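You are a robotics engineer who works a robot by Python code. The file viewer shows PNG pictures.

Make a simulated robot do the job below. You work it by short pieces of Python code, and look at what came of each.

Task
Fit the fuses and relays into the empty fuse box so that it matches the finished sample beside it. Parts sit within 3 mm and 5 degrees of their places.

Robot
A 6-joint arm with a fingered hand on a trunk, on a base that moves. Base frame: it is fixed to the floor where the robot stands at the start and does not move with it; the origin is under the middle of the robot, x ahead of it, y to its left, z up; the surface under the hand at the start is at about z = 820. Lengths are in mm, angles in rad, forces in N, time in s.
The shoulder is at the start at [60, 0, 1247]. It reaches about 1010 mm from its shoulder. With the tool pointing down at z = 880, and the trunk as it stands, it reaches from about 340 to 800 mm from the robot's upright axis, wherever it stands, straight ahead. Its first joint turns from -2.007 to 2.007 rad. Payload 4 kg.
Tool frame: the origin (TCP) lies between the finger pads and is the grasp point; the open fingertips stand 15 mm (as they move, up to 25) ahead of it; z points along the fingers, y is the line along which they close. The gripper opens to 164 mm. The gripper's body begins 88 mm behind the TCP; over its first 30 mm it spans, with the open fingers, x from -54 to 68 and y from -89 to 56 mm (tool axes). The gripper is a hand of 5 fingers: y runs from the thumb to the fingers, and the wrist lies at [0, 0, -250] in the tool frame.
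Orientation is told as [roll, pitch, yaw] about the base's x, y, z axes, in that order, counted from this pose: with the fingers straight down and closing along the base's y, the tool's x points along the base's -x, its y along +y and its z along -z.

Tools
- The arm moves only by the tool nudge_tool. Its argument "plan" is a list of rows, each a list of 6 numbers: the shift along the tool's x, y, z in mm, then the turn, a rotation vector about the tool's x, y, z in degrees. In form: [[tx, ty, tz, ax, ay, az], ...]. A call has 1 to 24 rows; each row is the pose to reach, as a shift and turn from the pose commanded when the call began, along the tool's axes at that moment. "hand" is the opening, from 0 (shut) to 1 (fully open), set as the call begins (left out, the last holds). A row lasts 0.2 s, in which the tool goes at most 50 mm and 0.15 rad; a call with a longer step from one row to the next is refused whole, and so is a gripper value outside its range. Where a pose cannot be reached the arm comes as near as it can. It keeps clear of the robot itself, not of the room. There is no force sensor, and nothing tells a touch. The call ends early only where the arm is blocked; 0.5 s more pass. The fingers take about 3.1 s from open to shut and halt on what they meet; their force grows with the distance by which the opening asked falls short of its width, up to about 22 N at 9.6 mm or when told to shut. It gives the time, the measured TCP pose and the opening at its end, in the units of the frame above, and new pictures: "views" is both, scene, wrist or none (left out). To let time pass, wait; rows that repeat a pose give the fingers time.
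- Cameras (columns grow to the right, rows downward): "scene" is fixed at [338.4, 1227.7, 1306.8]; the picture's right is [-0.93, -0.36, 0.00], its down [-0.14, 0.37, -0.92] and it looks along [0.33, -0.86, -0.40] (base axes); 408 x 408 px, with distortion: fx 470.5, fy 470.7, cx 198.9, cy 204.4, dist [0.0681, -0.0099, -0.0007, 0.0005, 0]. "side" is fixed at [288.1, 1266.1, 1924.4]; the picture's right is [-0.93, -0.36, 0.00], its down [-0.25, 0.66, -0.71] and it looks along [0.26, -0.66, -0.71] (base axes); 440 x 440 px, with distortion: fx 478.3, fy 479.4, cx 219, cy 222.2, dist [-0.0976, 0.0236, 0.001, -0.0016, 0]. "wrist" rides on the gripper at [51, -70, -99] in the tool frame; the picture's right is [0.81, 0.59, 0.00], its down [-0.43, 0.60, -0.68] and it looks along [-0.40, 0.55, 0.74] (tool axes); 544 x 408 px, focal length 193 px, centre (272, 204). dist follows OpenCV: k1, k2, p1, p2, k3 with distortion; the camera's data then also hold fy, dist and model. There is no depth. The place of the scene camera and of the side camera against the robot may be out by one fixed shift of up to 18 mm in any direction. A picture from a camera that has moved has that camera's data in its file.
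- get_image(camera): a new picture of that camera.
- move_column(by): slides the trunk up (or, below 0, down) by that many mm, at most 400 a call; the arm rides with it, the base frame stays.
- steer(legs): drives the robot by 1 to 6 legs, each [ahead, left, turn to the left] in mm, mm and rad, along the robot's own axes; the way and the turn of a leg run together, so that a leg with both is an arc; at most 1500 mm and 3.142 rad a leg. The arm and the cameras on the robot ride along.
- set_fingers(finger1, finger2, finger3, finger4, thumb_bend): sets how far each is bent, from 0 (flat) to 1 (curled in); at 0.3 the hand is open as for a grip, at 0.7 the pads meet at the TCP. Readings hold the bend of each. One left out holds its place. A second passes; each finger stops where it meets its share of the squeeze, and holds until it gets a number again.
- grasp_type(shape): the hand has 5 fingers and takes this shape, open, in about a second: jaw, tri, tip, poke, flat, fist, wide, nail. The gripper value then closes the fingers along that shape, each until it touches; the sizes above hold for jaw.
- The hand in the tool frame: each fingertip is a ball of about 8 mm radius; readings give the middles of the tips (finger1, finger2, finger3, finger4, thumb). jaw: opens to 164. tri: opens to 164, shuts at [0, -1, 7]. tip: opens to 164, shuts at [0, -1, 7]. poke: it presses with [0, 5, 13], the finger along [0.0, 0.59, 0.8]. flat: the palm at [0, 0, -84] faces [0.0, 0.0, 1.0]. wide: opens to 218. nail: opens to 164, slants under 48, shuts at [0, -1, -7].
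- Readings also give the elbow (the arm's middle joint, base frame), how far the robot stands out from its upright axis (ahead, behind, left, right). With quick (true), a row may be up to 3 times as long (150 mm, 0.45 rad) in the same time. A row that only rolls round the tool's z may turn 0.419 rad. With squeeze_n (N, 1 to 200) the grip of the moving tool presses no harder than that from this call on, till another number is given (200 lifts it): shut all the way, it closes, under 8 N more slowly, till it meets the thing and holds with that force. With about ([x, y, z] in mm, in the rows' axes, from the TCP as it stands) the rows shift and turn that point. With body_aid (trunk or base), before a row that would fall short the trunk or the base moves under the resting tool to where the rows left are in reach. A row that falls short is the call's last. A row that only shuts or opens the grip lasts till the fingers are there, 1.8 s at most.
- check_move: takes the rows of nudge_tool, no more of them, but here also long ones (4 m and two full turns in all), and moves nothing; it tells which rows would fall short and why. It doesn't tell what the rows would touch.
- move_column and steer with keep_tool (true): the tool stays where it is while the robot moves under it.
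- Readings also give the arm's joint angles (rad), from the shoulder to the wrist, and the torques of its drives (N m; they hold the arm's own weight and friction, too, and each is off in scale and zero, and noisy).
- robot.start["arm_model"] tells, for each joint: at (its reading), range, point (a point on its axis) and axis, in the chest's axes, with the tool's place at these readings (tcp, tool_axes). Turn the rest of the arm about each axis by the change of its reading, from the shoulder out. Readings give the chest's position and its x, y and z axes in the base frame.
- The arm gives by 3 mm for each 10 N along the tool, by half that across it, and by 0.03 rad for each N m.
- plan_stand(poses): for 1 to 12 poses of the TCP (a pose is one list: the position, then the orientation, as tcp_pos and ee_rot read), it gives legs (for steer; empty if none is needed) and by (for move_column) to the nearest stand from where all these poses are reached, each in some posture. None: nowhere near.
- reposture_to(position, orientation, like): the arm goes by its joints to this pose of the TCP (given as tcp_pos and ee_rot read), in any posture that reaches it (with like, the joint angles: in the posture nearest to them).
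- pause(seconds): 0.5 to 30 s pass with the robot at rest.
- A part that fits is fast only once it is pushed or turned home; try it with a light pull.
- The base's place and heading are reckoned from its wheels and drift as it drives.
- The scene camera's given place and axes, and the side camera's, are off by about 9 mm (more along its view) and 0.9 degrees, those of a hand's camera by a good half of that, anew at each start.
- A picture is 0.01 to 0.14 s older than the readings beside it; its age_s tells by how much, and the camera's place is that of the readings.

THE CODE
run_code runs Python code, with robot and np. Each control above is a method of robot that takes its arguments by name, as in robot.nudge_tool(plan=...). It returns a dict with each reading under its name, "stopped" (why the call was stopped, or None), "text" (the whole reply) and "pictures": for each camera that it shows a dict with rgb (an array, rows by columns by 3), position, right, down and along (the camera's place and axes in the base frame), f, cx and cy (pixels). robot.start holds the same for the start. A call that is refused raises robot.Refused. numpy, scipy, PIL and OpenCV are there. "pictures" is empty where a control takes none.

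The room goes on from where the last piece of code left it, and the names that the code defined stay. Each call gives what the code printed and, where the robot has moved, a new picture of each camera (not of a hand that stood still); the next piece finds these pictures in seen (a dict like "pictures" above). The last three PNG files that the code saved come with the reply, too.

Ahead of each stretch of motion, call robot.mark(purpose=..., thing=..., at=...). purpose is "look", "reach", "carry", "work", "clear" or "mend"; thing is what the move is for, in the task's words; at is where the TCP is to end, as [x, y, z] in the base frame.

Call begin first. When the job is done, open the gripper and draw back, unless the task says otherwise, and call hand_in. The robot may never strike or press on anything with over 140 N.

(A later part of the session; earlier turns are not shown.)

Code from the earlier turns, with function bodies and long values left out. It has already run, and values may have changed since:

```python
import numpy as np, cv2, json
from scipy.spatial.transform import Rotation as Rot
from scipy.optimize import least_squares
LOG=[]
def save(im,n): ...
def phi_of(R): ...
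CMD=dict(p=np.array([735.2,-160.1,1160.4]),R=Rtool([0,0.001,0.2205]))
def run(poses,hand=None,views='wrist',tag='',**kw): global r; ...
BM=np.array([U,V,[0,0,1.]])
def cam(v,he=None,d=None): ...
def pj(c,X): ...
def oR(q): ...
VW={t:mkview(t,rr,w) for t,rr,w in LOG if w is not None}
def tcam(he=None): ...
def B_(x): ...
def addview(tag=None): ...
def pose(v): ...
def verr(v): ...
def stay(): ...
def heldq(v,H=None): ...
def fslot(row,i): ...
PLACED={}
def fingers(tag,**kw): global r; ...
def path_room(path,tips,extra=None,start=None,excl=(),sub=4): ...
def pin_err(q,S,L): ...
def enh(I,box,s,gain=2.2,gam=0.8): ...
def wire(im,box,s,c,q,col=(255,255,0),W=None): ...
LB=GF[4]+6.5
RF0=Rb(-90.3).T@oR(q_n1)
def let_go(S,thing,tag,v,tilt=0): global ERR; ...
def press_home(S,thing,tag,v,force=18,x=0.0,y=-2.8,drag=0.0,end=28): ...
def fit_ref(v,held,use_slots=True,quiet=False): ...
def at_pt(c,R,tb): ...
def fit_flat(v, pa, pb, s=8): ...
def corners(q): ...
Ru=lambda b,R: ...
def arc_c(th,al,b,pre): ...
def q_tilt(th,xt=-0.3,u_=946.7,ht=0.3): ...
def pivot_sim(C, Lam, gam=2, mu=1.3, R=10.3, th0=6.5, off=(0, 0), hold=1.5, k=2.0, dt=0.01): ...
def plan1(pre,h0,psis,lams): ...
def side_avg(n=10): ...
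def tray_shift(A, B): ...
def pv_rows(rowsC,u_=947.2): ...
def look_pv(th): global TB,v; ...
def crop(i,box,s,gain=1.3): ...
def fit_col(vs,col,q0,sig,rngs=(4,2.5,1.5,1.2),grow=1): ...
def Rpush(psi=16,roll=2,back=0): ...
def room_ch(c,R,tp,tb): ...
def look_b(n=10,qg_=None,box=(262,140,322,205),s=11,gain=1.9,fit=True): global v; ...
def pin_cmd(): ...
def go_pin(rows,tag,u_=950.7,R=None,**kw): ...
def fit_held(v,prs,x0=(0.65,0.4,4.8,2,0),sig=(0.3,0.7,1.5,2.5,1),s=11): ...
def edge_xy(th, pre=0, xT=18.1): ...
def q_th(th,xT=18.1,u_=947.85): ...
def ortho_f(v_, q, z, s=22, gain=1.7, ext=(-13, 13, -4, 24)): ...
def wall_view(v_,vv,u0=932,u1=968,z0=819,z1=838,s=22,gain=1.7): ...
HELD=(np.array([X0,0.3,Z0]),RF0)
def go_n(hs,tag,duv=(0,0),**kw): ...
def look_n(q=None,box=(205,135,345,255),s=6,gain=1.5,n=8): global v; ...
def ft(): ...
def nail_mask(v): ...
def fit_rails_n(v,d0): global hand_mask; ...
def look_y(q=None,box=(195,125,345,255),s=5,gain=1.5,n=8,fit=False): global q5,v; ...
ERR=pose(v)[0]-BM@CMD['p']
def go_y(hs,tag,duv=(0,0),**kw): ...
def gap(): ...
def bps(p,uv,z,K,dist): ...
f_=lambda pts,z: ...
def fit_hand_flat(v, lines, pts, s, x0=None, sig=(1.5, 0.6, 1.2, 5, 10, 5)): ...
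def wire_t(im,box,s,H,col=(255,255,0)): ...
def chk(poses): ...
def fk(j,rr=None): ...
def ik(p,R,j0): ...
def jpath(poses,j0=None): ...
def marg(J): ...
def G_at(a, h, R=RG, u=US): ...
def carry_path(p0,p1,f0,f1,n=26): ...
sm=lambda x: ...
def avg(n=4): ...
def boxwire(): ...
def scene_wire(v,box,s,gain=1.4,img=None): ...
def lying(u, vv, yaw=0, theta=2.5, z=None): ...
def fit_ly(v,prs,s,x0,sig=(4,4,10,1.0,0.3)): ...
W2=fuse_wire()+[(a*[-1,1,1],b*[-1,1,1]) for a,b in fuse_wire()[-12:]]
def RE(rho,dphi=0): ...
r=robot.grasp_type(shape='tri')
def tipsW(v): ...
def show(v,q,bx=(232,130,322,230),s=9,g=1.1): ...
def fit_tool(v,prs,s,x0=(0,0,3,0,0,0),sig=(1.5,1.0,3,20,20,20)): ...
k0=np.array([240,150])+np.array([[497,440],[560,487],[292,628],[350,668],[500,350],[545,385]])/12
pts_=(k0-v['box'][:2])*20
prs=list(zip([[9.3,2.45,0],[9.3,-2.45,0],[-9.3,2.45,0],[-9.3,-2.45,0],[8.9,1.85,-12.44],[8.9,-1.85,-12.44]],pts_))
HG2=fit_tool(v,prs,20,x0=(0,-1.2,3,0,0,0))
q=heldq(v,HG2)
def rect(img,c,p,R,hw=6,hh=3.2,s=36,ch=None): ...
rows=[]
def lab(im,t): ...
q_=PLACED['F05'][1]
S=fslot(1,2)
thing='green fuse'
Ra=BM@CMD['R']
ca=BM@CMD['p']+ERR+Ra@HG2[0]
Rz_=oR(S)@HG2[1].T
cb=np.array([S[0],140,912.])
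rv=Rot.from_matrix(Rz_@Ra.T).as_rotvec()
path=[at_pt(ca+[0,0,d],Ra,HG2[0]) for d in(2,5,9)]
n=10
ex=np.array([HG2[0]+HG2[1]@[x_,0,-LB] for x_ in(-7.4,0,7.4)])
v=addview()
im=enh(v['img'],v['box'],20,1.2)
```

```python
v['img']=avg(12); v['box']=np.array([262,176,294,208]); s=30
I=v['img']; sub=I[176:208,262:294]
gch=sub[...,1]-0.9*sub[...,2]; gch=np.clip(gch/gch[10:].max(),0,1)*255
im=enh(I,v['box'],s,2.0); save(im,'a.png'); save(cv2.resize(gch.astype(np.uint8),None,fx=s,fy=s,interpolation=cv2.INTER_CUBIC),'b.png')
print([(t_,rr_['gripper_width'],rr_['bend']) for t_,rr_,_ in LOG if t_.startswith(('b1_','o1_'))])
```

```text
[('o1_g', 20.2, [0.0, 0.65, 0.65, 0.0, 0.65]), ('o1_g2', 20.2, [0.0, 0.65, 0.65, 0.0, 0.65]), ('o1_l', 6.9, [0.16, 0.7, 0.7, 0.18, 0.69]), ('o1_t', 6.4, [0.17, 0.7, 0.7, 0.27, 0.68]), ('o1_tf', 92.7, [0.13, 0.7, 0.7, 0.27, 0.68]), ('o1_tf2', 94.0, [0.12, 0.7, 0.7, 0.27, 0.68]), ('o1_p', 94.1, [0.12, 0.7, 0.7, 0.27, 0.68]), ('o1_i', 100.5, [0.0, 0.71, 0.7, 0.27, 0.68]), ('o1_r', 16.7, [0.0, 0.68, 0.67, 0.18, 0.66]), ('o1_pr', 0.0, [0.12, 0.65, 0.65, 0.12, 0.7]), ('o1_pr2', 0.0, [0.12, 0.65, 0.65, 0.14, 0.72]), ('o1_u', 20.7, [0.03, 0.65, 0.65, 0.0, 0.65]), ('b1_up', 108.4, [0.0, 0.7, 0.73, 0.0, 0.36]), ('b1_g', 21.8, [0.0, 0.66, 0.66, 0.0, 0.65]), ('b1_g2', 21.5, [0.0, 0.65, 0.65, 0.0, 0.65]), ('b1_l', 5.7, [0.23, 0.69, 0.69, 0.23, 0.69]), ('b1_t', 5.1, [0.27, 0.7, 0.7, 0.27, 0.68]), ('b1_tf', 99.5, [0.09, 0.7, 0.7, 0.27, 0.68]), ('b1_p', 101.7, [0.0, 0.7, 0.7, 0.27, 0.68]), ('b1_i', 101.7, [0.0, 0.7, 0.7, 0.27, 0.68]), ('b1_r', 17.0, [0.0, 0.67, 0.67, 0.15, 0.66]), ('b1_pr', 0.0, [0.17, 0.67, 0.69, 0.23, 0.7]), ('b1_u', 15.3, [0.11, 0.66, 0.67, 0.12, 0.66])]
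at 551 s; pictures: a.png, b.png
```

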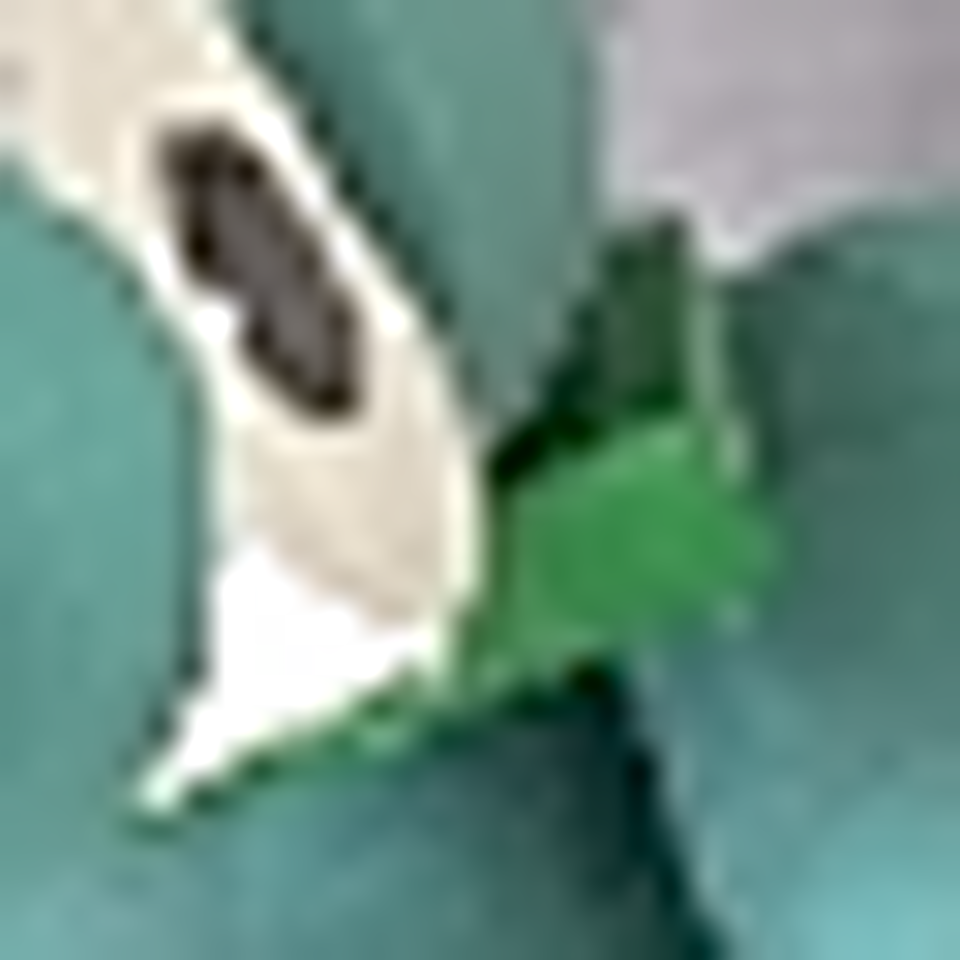

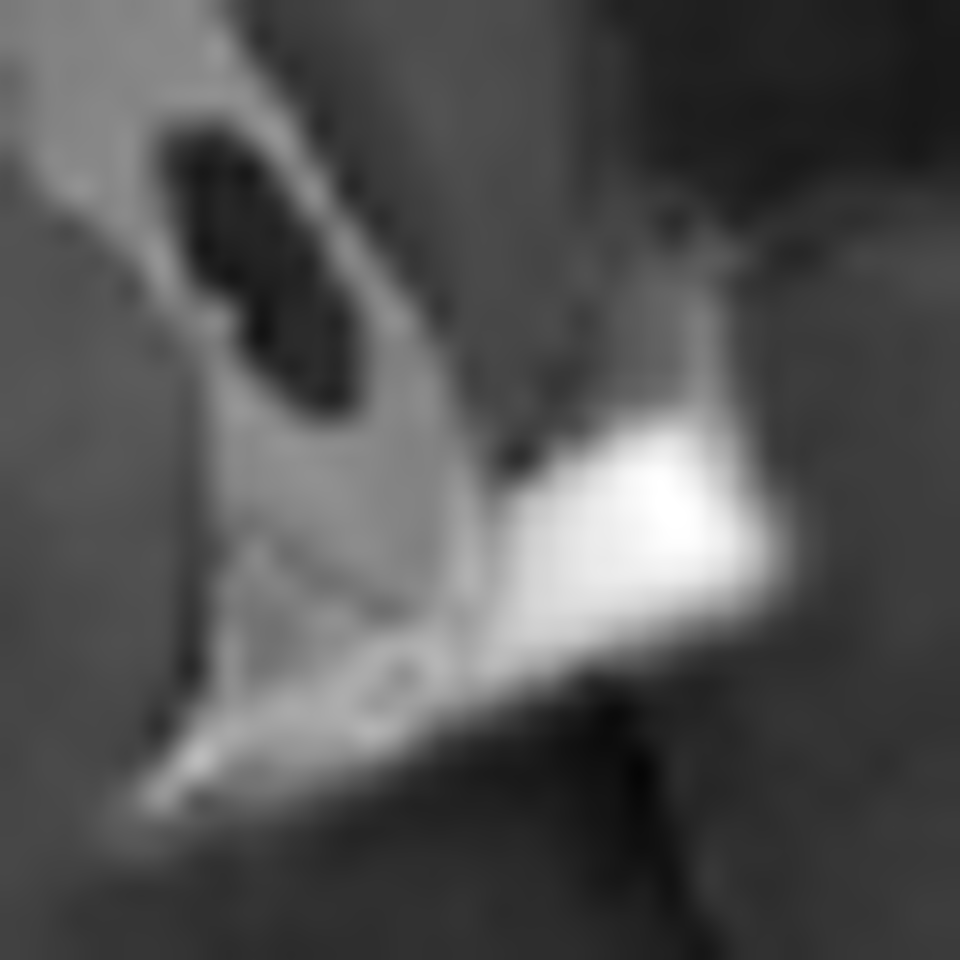

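```python
prs=[([9.3,2.45,0],(695,405)),([9.3,-2.45,0],(785,565)),([-9.3,-2.45,0],(120,838)),([8.9,1.85,-12.44],(680,205))]
for x0,sg in(((0,-1.2,3,0,0,0),(1.5,1.0,3,20,20,20)),((0,-1.2,3,-10,0,10),(3,3,5,30,30,30))):
    HG3=fit_tool(v,prs,30,x0=x0,sig=sg)
    loc=(v['tips'][[1,2,4]]-HG3[0])@HG3[1]; print('tips in fuse frame',loc.round(1).tolist())
print('before',((VW['gf_l2']['tips'][[1,2,4]]-HG2[0])@HG2[1]).round(1).tolist())
def wire_h(im,box,s,H,col=(255,255,0),c=None):
    im=im.copy(); f=lambda u:tuple(int(round(a*16)) for a in (u-box[:2]+.5)*s-.5)
    for a_,b_ in W2:
        u=pj(c or tcam(),np.array([a_,b_])@H[1].T+H[0]); cv2.line(im,f(u[0]),f(u[1]),col,1,cv2.LINE_AA,4)
    return im
HG3=fit_tool(v,prs,30,x0=(0,-1.2,3,0,0,0)); save(wire_h(im,v['box'],30,HG3),'a.png')
print([(t_,rr_['time']) for t_,rr_,_ in LOG if t_.startswith(('b1_','o1_','r2_'))])
i=[j for j,l in enumerate(LOG) if l[0]=='b1_p'][-1]; save(crop(i,[250,160,305,215],16,1.6),'b.png')
```

```text
pos,rx,ry,rz [ -1.1  -0.1   4.3 -10.5  -2.2   8.3] [ 0.1 -0.2  0.1 -0.  -0.7  0.5  0.4 -0.4] [0.5 0.7 1.1 2.1 1.7 1.7]
tips in fuse frame [[7.8, -7.4, -3.1], [-3.3, -3.1, -2.4], [0.5, 9.2, -3.6]]
pos,rx,ry,rz [-2.2  1.8  7.  -9.9 -2.6  8.7] [ 0.1 -0.1  0.  -0.1 -0.3  0.3  0.2 -0.2] [0.8 1.2 1.8 2.2 1.8 1.8]
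tips in fuse frame [[8.5, -5.9, 0.1], [-2.6, -1.6, 0.6], [1.1, 10.7, -0.6]]
before [[5.8, -6.4, -2.1], [-7.0, -8.4, -4.8], [2.6, 10.0, -2.2]]
pos,rx,ry,rz [ -1.1  -0.1   4.3 -10.5  -2.2   8.3] [ 0.1 -0.2  0.1 -0.  -0.7  0.5  0.4 -0.4] [0.5 0.7 1.1 2.1 1.7 1.7]
[('o1_g', 312.9), ('o1_g2', 313.5), ('o1_l', 315.2), ('o1_t', 319.0), ('o1_tf', 319.9), ('o1_tf2', 320.8), ('o1_p', 321.9), ('o1_i', 323.4), ('o1_r', 324.7), ('o1_pr', 327.0), ('o1_pr2', 327.9), ('o1_u', 329.0), ('r2_g', 352.7), ('r2_l', 354.8), ('r2_t', 359.7), ('r2_tf', 360.6), ('r2_p', 361.9), ('r2_i', 363.6), ('r2_r', 364.8), ('r2_pr', 367.1), ('r2_u', 368.2), ('b1_up', 439.5), ('b1_g', 444.1), ('b1_g2', 444.8), ('b1_l', 446.9), ('b1_t', 465.2), ('b1_tf', 466.0), ('b1_p', 467.1), ('b1_i', 468.4), ('b1_r', 469.8), ('b1_pr', 472.2), ('b1_u', 473.3)]
at 551 s; pictures: a.png, b.png
```

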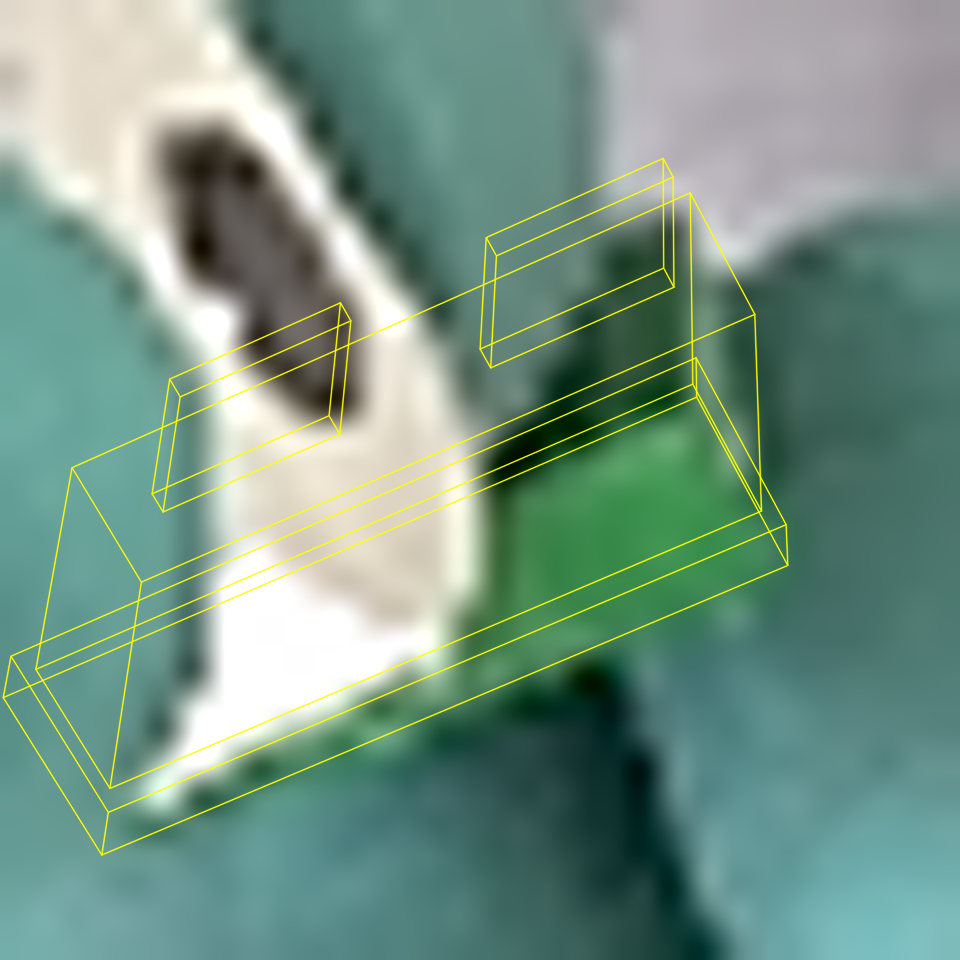

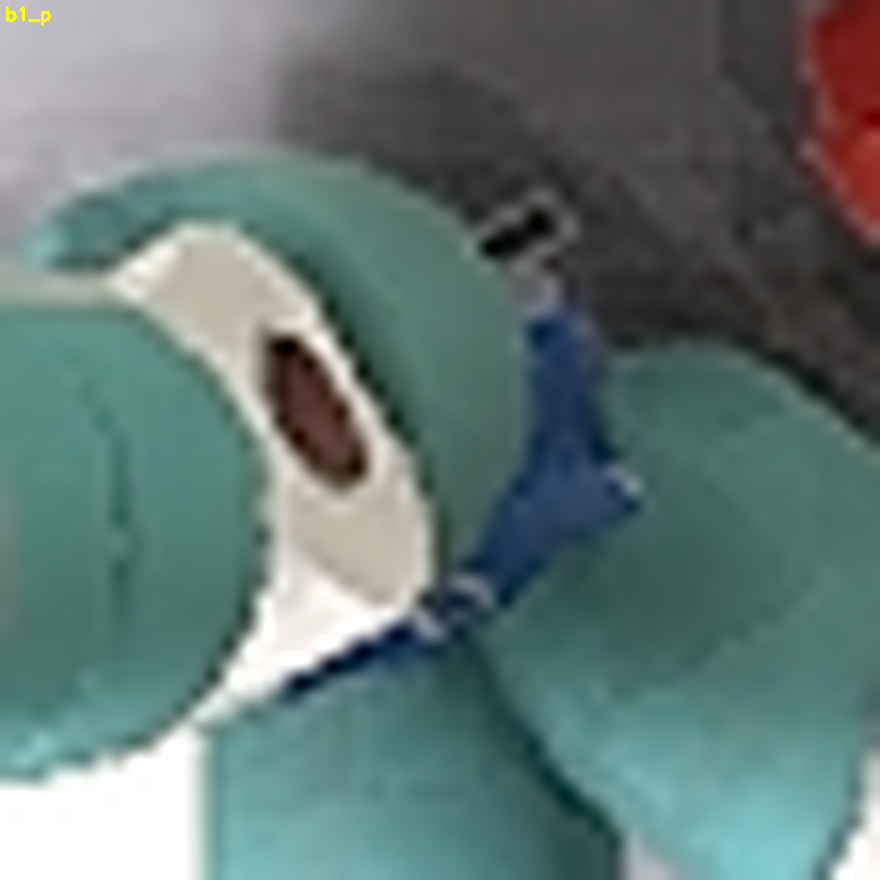

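```python
g=robot.get_image(camera='wrist'); print(list(g.keys())); print(g.get('fingertips'),g.get('bend'))
ims=[enh(v['img'],v['box'],14,2.0)]
for i in range(2):
    r=robot.pause(seconds=0.7); r['cmd']=(CMD['p'].copy(),CMD['R'].copy()); ft(); ims.append(enh(avg(2),v['box'],14,2.0))
ims.append(enh(v['rgb'].astype(np.float32),v['box'],14,2.0))
save(np.vstack([np.hstack(ims[:2]),np.hstack(ims[2:])]),'a.png')
```

```text
['stopped', 'text', 'taken', 'pictures']
None None
   tips [[5.8, 7.2, 7.1], [-4.5, 1.8, 4.4], [0.2, -11.6, 7.4]] [0.1, 0.69, 0.72, 0.12, 0.69] gap 19.6 tq -17.89
   tips [[5.8, 7.2, 7.1], [-4.5, 1.3, 4.6], [0.0, -11.3, 4.6]] [0.1, 0.69, 0.72, 0.12, 0.67] gap 19.5 tq -17.95
at 553 s; pictures: scene, wrist, side, a.png
```

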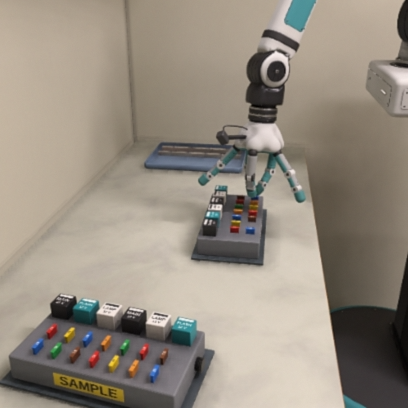

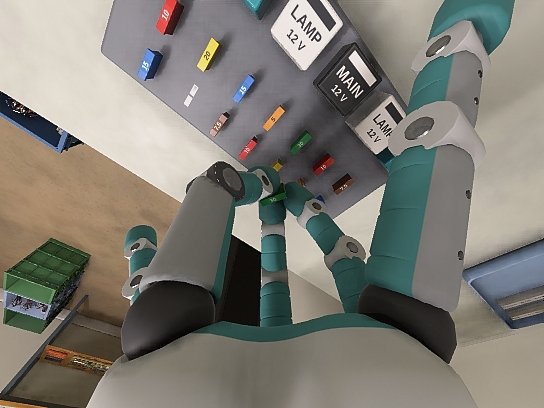

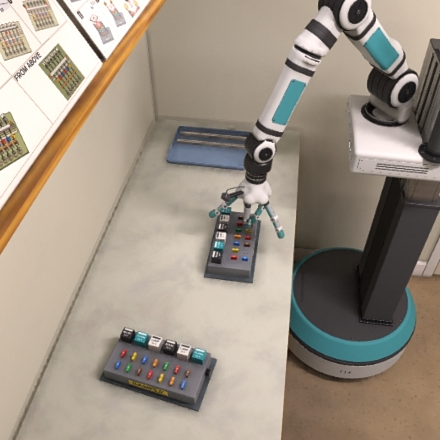

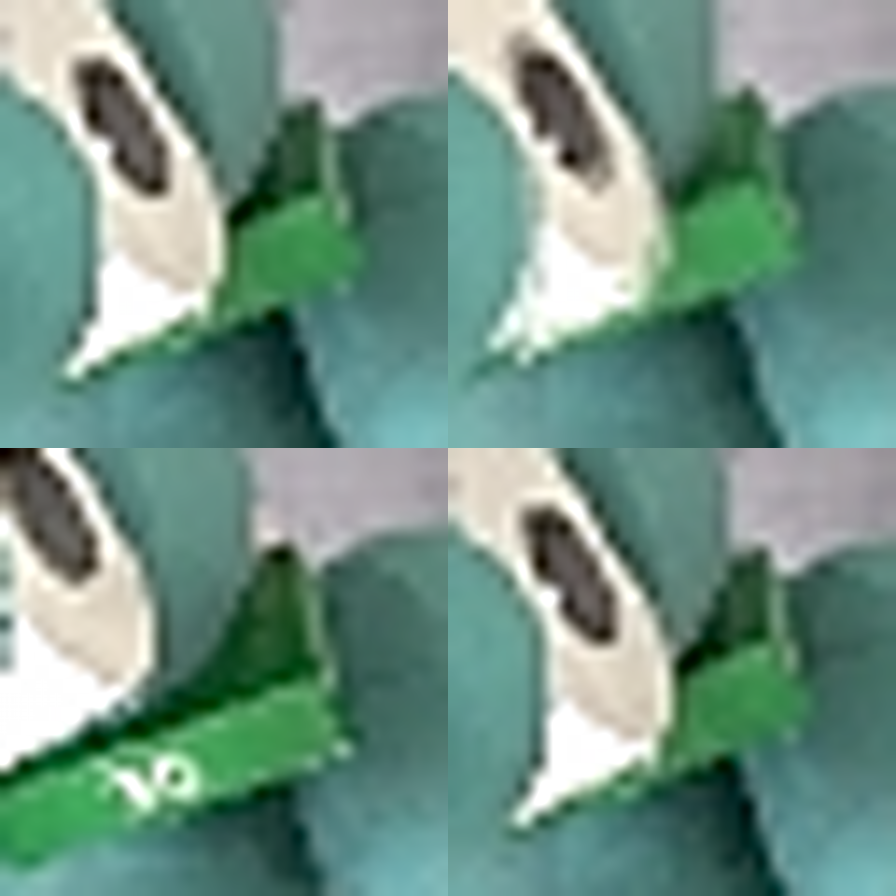

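```python
LOG.append(('gf_w',r,robot.get_image(camera='wrist')['pictures']['wrist'])); v=addview(); v['img']=avg(3); v['box']=np.array([254,174,294,212]); im=enh(v['img'],v['box'],24,2.0); save(im,'a.png')
```

```text
at 553 s; pictures: a.png
```

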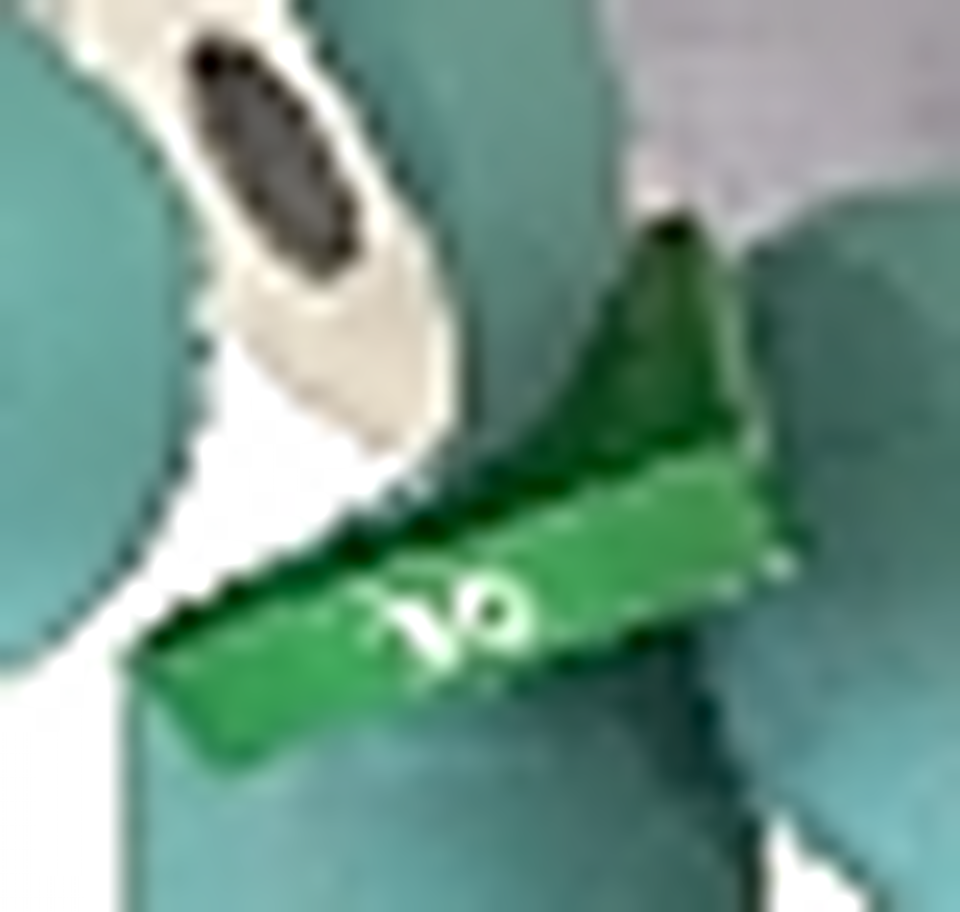

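```python
prs=[([9.3,2.45,0],(738,438)),([9.3,-2.45,0],(803,562)),([-9.3,-2.45,0],(222,785)),([-9.3,2.45,0],(140,668)),([8.9,1.85,-12.44],(688,208))]
for x0,sg in(((0,-3,2,0,0,10),(1.5,1.0,3,20,20,20)),((0,-3,2,0,0,10),(4,4,6,30,30,30))):
    HG4=fit_tool(v,prs,24,x0=x0,sig=sg)
    loc=(v['tips'][[1,2,4]]-HG4[0])@HG4[1]; print('tips in fuse frame',loc.round(1).tolist())
save(wire_h(im,v['box'],24,HG4),'a.png')
```

```text
pos,rx,ry,rz [-0.6 -2.5 -1.  -0.3 -3.6 11.6] [ 0.  -0.  -0.  -0.1 -0.2 -0.   0.1  0.1  0.1 -0. ] [0.5 0.7 1.  2.2 1.8 1.7]
tips in fuse frame [[8.7, -8.2, -7.7], [-2.7, -4.5, -5.8], [-0.8, 8.8, -5.6]]
pos,rx,ry,rz [-0.8 -2.3 -0.7 -0.2 -3.6 11.6] [-0.  -0.  -0.  -0.1 -0.2 -0.   0.1  0.1  0.1  0. ] [0.7 1.  1.4 2.2 1.8 1.7]
tips in fuse frame [[8.8, -7.9, -7.3], [-2.6, -4.2, -5.5], [-0.7, 9.0, -5.3]]
at 553 s; pictures: a.png
```

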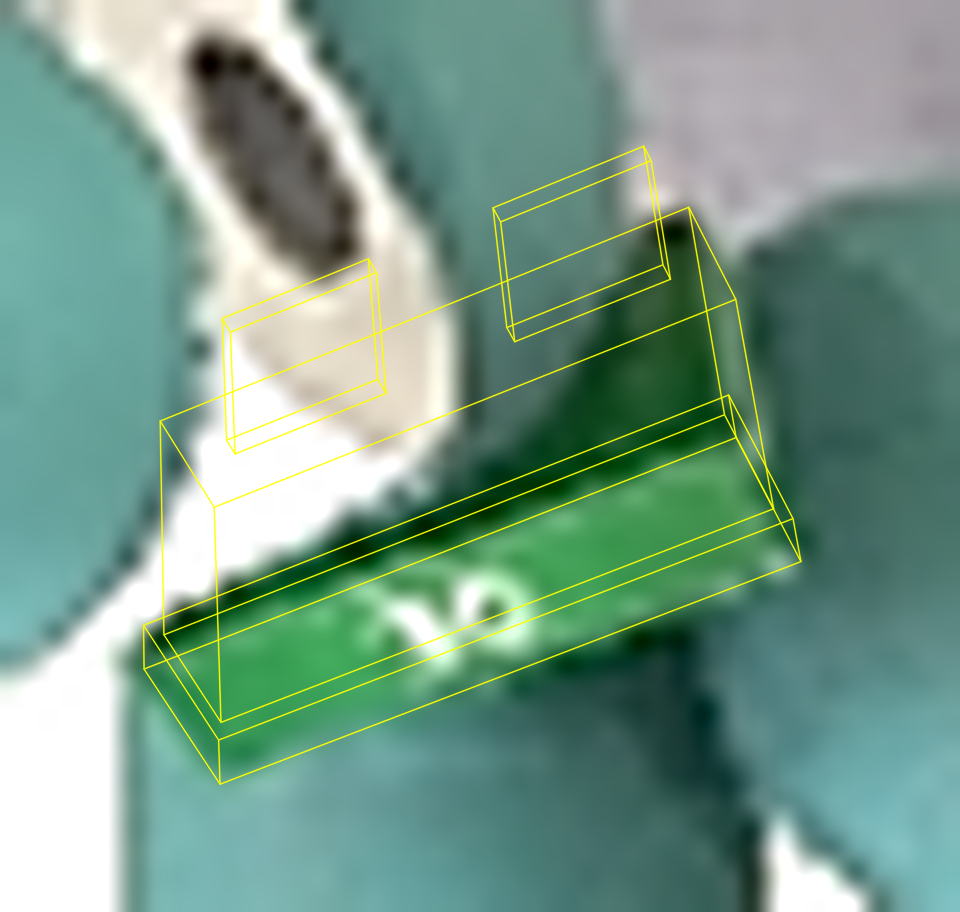

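```python
run(stay()*2,hand=0.0,tag='gf_t'); ft(); v=addview(); v['img']=avg(3); v['box']=np.array([254,174,294,212]); im=enh(v['img'],v['box'],24,2.0); save(im,'a.png')
```

```text
gf_t t 554.2 stop None uvz [626.05 140.62 915.6 ] err [-1.39 -0.28 -0.65] rot [-0.13  0.01 -0.38] w 6.1
   tips [[4.6, 5.4, 6.2], [-4.5, 1.3, 4.6], [0.3, -9.5, 5.2]] [0.18, 0.7, 0.72, 0.22, 0.67] gap 15.5 tq -17.94
at 554 s; pictures: scene, wrist, side, a.png
```

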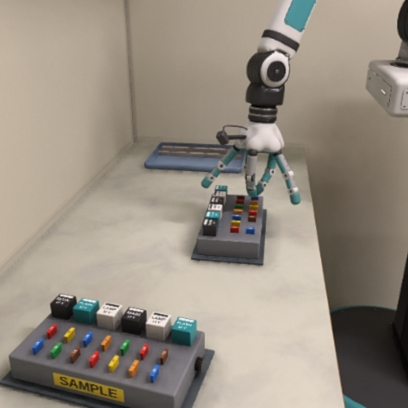

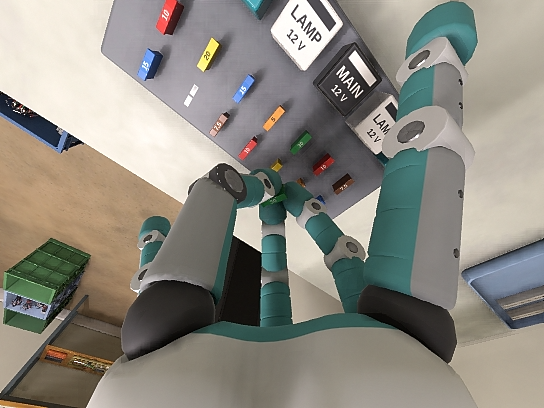

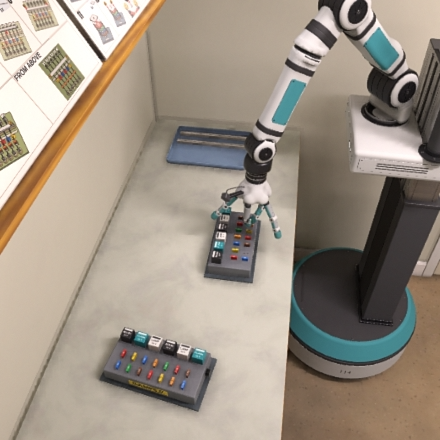

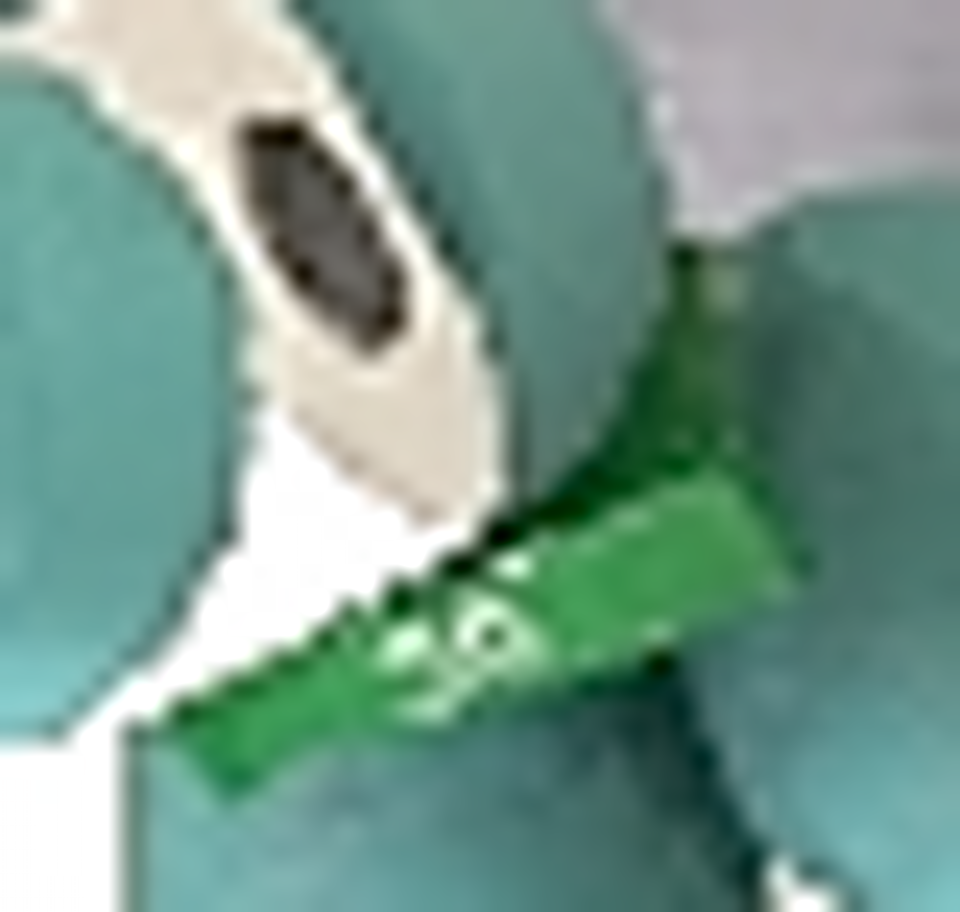

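```python
prs=[([9.3,2.45,0],(728,452)),([9.3,-2.45,0],(806,566)),([-9.3,-2.45,0],(230,808)),([-9.3,2.45,0],(150,712)),([8.9,1.85,-12.44],(682,234))]
for x0,sg in(((0,-3,2,0,0,10),(4,4,6,30,30,30)),((0,-2.5,0,0,0,10),(1.5,0.8,3,20,20,20))):
    HG5=fit_tool(v,prs,24,x0=x0,sig=sg)
    loc=(v['tips'][[1,2,4]]-HG5[0])@HG5[1]; print('tips in fuse frame',loc.round(1).tolist())
save(wire_h(im,v['box'],24,HG5),'a.png')
print('blade tips',[(HG5[0]+HG5[1]@[x_,0,-LB]).round(1) for x_ in(-4.8,4.8)])
for tg in('b1_p','b1_i','o1_p','o1_i','r2_p','r2_i','y1_p','y1_i'):
    if tg in VW: print(tg,(pose(VW[tg])[0]).round(1),VW[tg]['tips'][[1,2,4]].tolist(),VW[tg]['r']['joint torques'][1],verr(VW[tg])[0].round(1))
print(HELD)
import dis
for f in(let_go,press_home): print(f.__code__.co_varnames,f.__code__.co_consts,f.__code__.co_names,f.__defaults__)
```

```text
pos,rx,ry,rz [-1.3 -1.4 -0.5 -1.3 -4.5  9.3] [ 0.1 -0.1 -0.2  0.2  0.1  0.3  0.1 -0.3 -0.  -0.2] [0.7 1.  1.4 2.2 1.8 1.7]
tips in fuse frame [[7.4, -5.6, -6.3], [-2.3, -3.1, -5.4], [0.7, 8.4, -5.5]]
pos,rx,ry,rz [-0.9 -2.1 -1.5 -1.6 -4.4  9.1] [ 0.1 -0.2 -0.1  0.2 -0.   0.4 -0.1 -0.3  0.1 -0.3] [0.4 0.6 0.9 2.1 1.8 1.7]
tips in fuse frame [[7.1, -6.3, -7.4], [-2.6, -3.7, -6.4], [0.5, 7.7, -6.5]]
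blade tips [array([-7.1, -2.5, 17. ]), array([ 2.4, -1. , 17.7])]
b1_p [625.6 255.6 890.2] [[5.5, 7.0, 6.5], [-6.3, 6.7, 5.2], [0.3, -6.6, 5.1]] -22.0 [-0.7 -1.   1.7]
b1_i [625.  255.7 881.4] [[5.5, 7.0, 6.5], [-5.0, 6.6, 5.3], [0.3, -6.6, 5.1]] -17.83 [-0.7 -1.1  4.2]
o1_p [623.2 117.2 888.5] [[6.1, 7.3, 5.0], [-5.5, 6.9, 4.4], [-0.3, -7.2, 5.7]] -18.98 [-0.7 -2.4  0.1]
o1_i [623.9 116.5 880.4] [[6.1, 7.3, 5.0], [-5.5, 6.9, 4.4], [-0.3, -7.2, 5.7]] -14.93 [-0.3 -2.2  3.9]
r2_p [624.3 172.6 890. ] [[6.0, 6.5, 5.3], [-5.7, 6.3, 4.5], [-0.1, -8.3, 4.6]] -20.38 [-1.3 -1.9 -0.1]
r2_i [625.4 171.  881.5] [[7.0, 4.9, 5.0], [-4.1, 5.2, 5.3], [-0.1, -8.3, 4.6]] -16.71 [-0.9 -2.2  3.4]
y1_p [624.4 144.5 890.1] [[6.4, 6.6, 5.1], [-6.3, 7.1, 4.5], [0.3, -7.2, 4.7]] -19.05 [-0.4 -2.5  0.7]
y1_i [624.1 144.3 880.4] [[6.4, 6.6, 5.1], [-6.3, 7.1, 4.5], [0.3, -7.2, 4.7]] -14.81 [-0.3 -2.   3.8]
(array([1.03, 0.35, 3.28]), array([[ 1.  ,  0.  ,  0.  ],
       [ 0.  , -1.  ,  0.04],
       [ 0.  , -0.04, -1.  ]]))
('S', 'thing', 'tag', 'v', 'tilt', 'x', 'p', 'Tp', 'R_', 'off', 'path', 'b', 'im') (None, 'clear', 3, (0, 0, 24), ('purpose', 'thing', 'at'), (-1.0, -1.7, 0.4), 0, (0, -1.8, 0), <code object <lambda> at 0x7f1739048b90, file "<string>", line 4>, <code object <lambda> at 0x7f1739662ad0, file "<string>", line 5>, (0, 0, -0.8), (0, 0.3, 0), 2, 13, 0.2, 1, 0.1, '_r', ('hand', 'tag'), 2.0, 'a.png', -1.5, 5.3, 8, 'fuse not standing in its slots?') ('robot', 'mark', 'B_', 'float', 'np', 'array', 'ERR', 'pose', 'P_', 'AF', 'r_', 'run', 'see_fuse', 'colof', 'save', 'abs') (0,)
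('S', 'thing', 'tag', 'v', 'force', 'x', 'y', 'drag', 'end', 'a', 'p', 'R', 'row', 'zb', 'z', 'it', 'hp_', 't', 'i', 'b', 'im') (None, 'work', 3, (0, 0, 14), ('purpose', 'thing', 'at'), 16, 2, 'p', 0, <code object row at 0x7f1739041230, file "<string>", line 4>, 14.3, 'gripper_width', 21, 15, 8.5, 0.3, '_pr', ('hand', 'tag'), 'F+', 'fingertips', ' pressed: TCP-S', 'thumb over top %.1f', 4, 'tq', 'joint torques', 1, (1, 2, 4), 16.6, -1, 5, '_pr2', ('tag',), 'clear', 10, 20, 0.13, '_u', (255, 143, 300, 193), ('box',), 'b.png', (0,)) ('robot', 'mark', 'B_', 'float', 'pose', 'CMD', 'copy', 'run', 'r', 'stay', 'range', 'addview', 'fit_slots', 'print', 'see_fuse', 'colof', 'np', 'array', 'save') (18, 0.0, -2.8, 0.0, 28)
at 554 s; pictures: a.png
```

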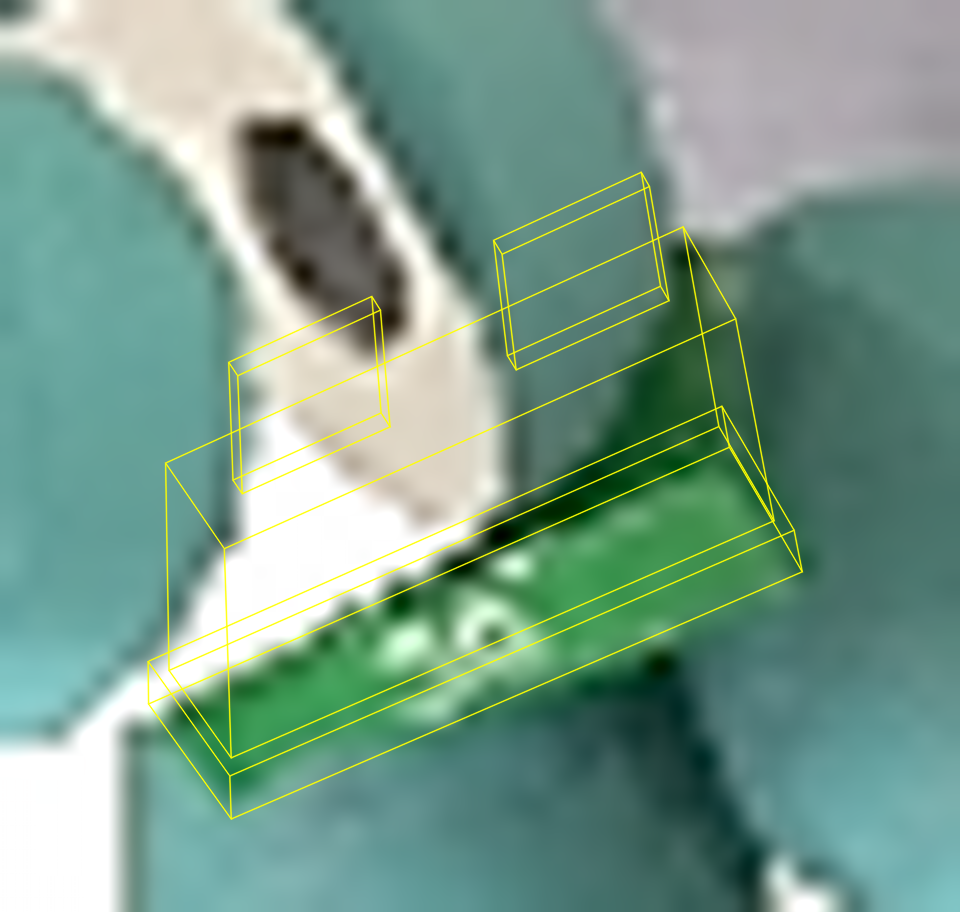

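```python
HELD=fit_tool(v,prs,24,x0=(0,-3.0,0,-1,-3.3,10),sig=(1.5,0.4,4,4,2,4))
fingers('F12_tf',finger1=0)
Rt=oR(S)@HELD[1].T; print('phi',phi_of(BM.T@Rt),'tool z',Rt[:,2])
ERR[:]=[-0.9,-1.7,0.2]
Ra=BM@CMD['R']; ca=BM@CMD['p']+ERR+Ra@HELD[0]; cb=S[:3]+[0,0,6.5+9]
rv=Rot.from_matrix(Rt@Ra.T).as_rotvec(); path=[]; n=9
for i in range(1,n+1):
    t=i/n; w=sm(t/0.72); c=ca+(cb-ca)*w; c[2]=ca[2]+(cb[2]-ca[2])*sm((t-0.4)/0.6)
    path.append(at_pt(c,Rot.from_rotvec(rv*w).as_matrix()@Ra,HELD[0]))
tp=np.array(r['fingertips']); tp[0]=[112,-36,-9]; tp[3]=[-89,-29,5]
ex=np.array([HELD[0]+HELD[1]@[x_,0,-LB] for x_ in(-7.4,0,7.4)])
print(np.degrees(rv),marg(jpath(path)),path_room(path,tp,extra=ex))
low=[at_pt(S[:3]+[0,0,6.5],Rt,HELD[0])]; print('low',path_room(low,tp,start=path[-1]),(BM@low[0][0]+ERR+tp@Rt.T).round(1))
```

```text
pos,rx,ry,rz [-0.4 -2.8 -2.5 -1.7 -3.9  8.8] [ 0.1 -0.2 -0.1  0.2 -0.1  0.5 -0.3 -0.2  0.2 -0.4] [0.3 0.4 0.6 1.9 1.3 1.3]
F12_tf t 555.2 None bend [0.03, 0.7, 0.72, 0.27, 0.67] [[111.1, -36.9, -11.4], [4.6, 5.4, 6.2], [-4.5, 1.3, 4.6], [-89.7, -28.8, 4.9], [0.3, -9.5, 5.2]] w 100.7
phi -81.4787681735108 tool z [ 0.07  0.03 -1.  ]
[-6.16 -2.09 20.65] [ 66.  54.  30. 155.  52.  40.] {'F11': (7.3, 'row', 9.0, 'finger', 5), 'F02': (7.9, 'row', 9.0, 'finger', 2), 'F13': (7.9, 'row', 9.0, 'finger', 2)}
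low {'F03': (2.6, 'row', 1.0, 'finger', 2), 'F02': (5.1, 'row', 1.0, 'finger', 2), 'F13': (1.1, 'row', 1.0, 'finger', 3), 'F11': (0.1, 'row', 1.0, 'finger', 5), 'box': (0.9, 'row', 1.0, 'finger', 2), 'R1': (6.0, 'row', 1.0, 'finger', 1)} [[731.8 277.5 899.2]
 [633.  221.3 875.5]
 [623.3 224.  876.5]
 [535.5 241.6 870.6]
 [626.5 235.4 876.5]]
at 555 s; pictures: scene, wrist, side
```

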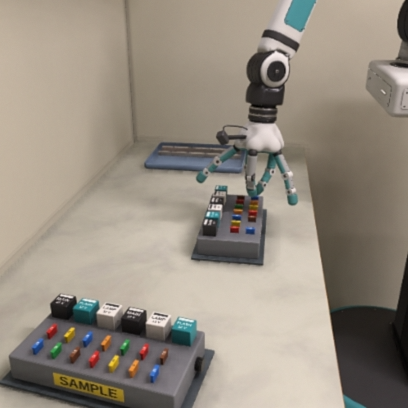

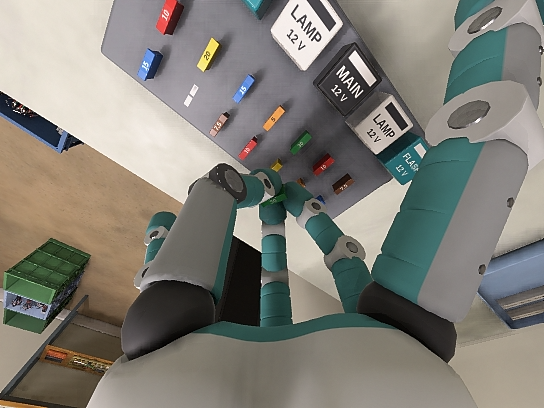

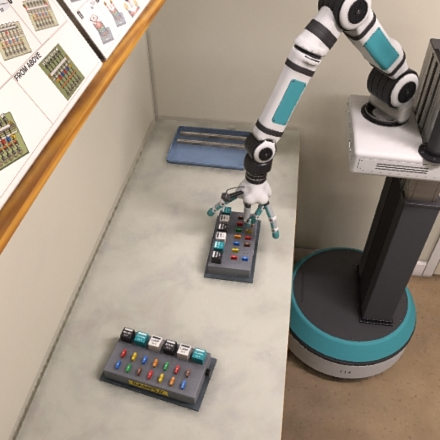

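```python
robot.mark(purpose="carry",thing=thing,at=[float(x) for x in low[0][0]])
run(path,tag='F12_p'); ft(); v=addview(); v['img']=avg(6); fit_ref(v,('F+',heldq(v)))
v['box']=np.array([254,174,294,212]); im=enh(v['img'],v['box'],24,2.0); save(wire_h(im,v['box'],24,HELD),'b.png'); save(im,'a.png')
q=heldq(v); print(q-S,pin_err(q,S,LB))
bx=np.array([225,130,330,225]); save(wire(scene_wire(v,bx,9,1.5),bx,9,cam(v),S,(255,128,0),W=W2),'c.png')
```

```text
F12_p t 557.3 stop None uvz [626.96 227.2  890.2 ] err [-1.2  -0.3  -0.06] rot [-0.28  0.12 -0.34] w 100.7
   tips [[4.6, 5.4, 6.2], [-4.5, 1.3, 4.6], [0.3, -9.5, 5.2]] [0.03, 0.7, 0.72, 0.27, 0.67] gap 15.5 tq -20.4
 ref: slots 0 pts 568 d [ 0.01 -0.88  0.07] sig [0.07 0.07 0.16] err [-1.12 -1.52  0.59] [-0.25  0.1  -0.36]
[-0.2   0.19 15.88 -0.36 -0.25  0.1 ] [-0.24  0.11]
at 557 s; pictures: scene, wrist, side, b.png, a.png, c.png
```

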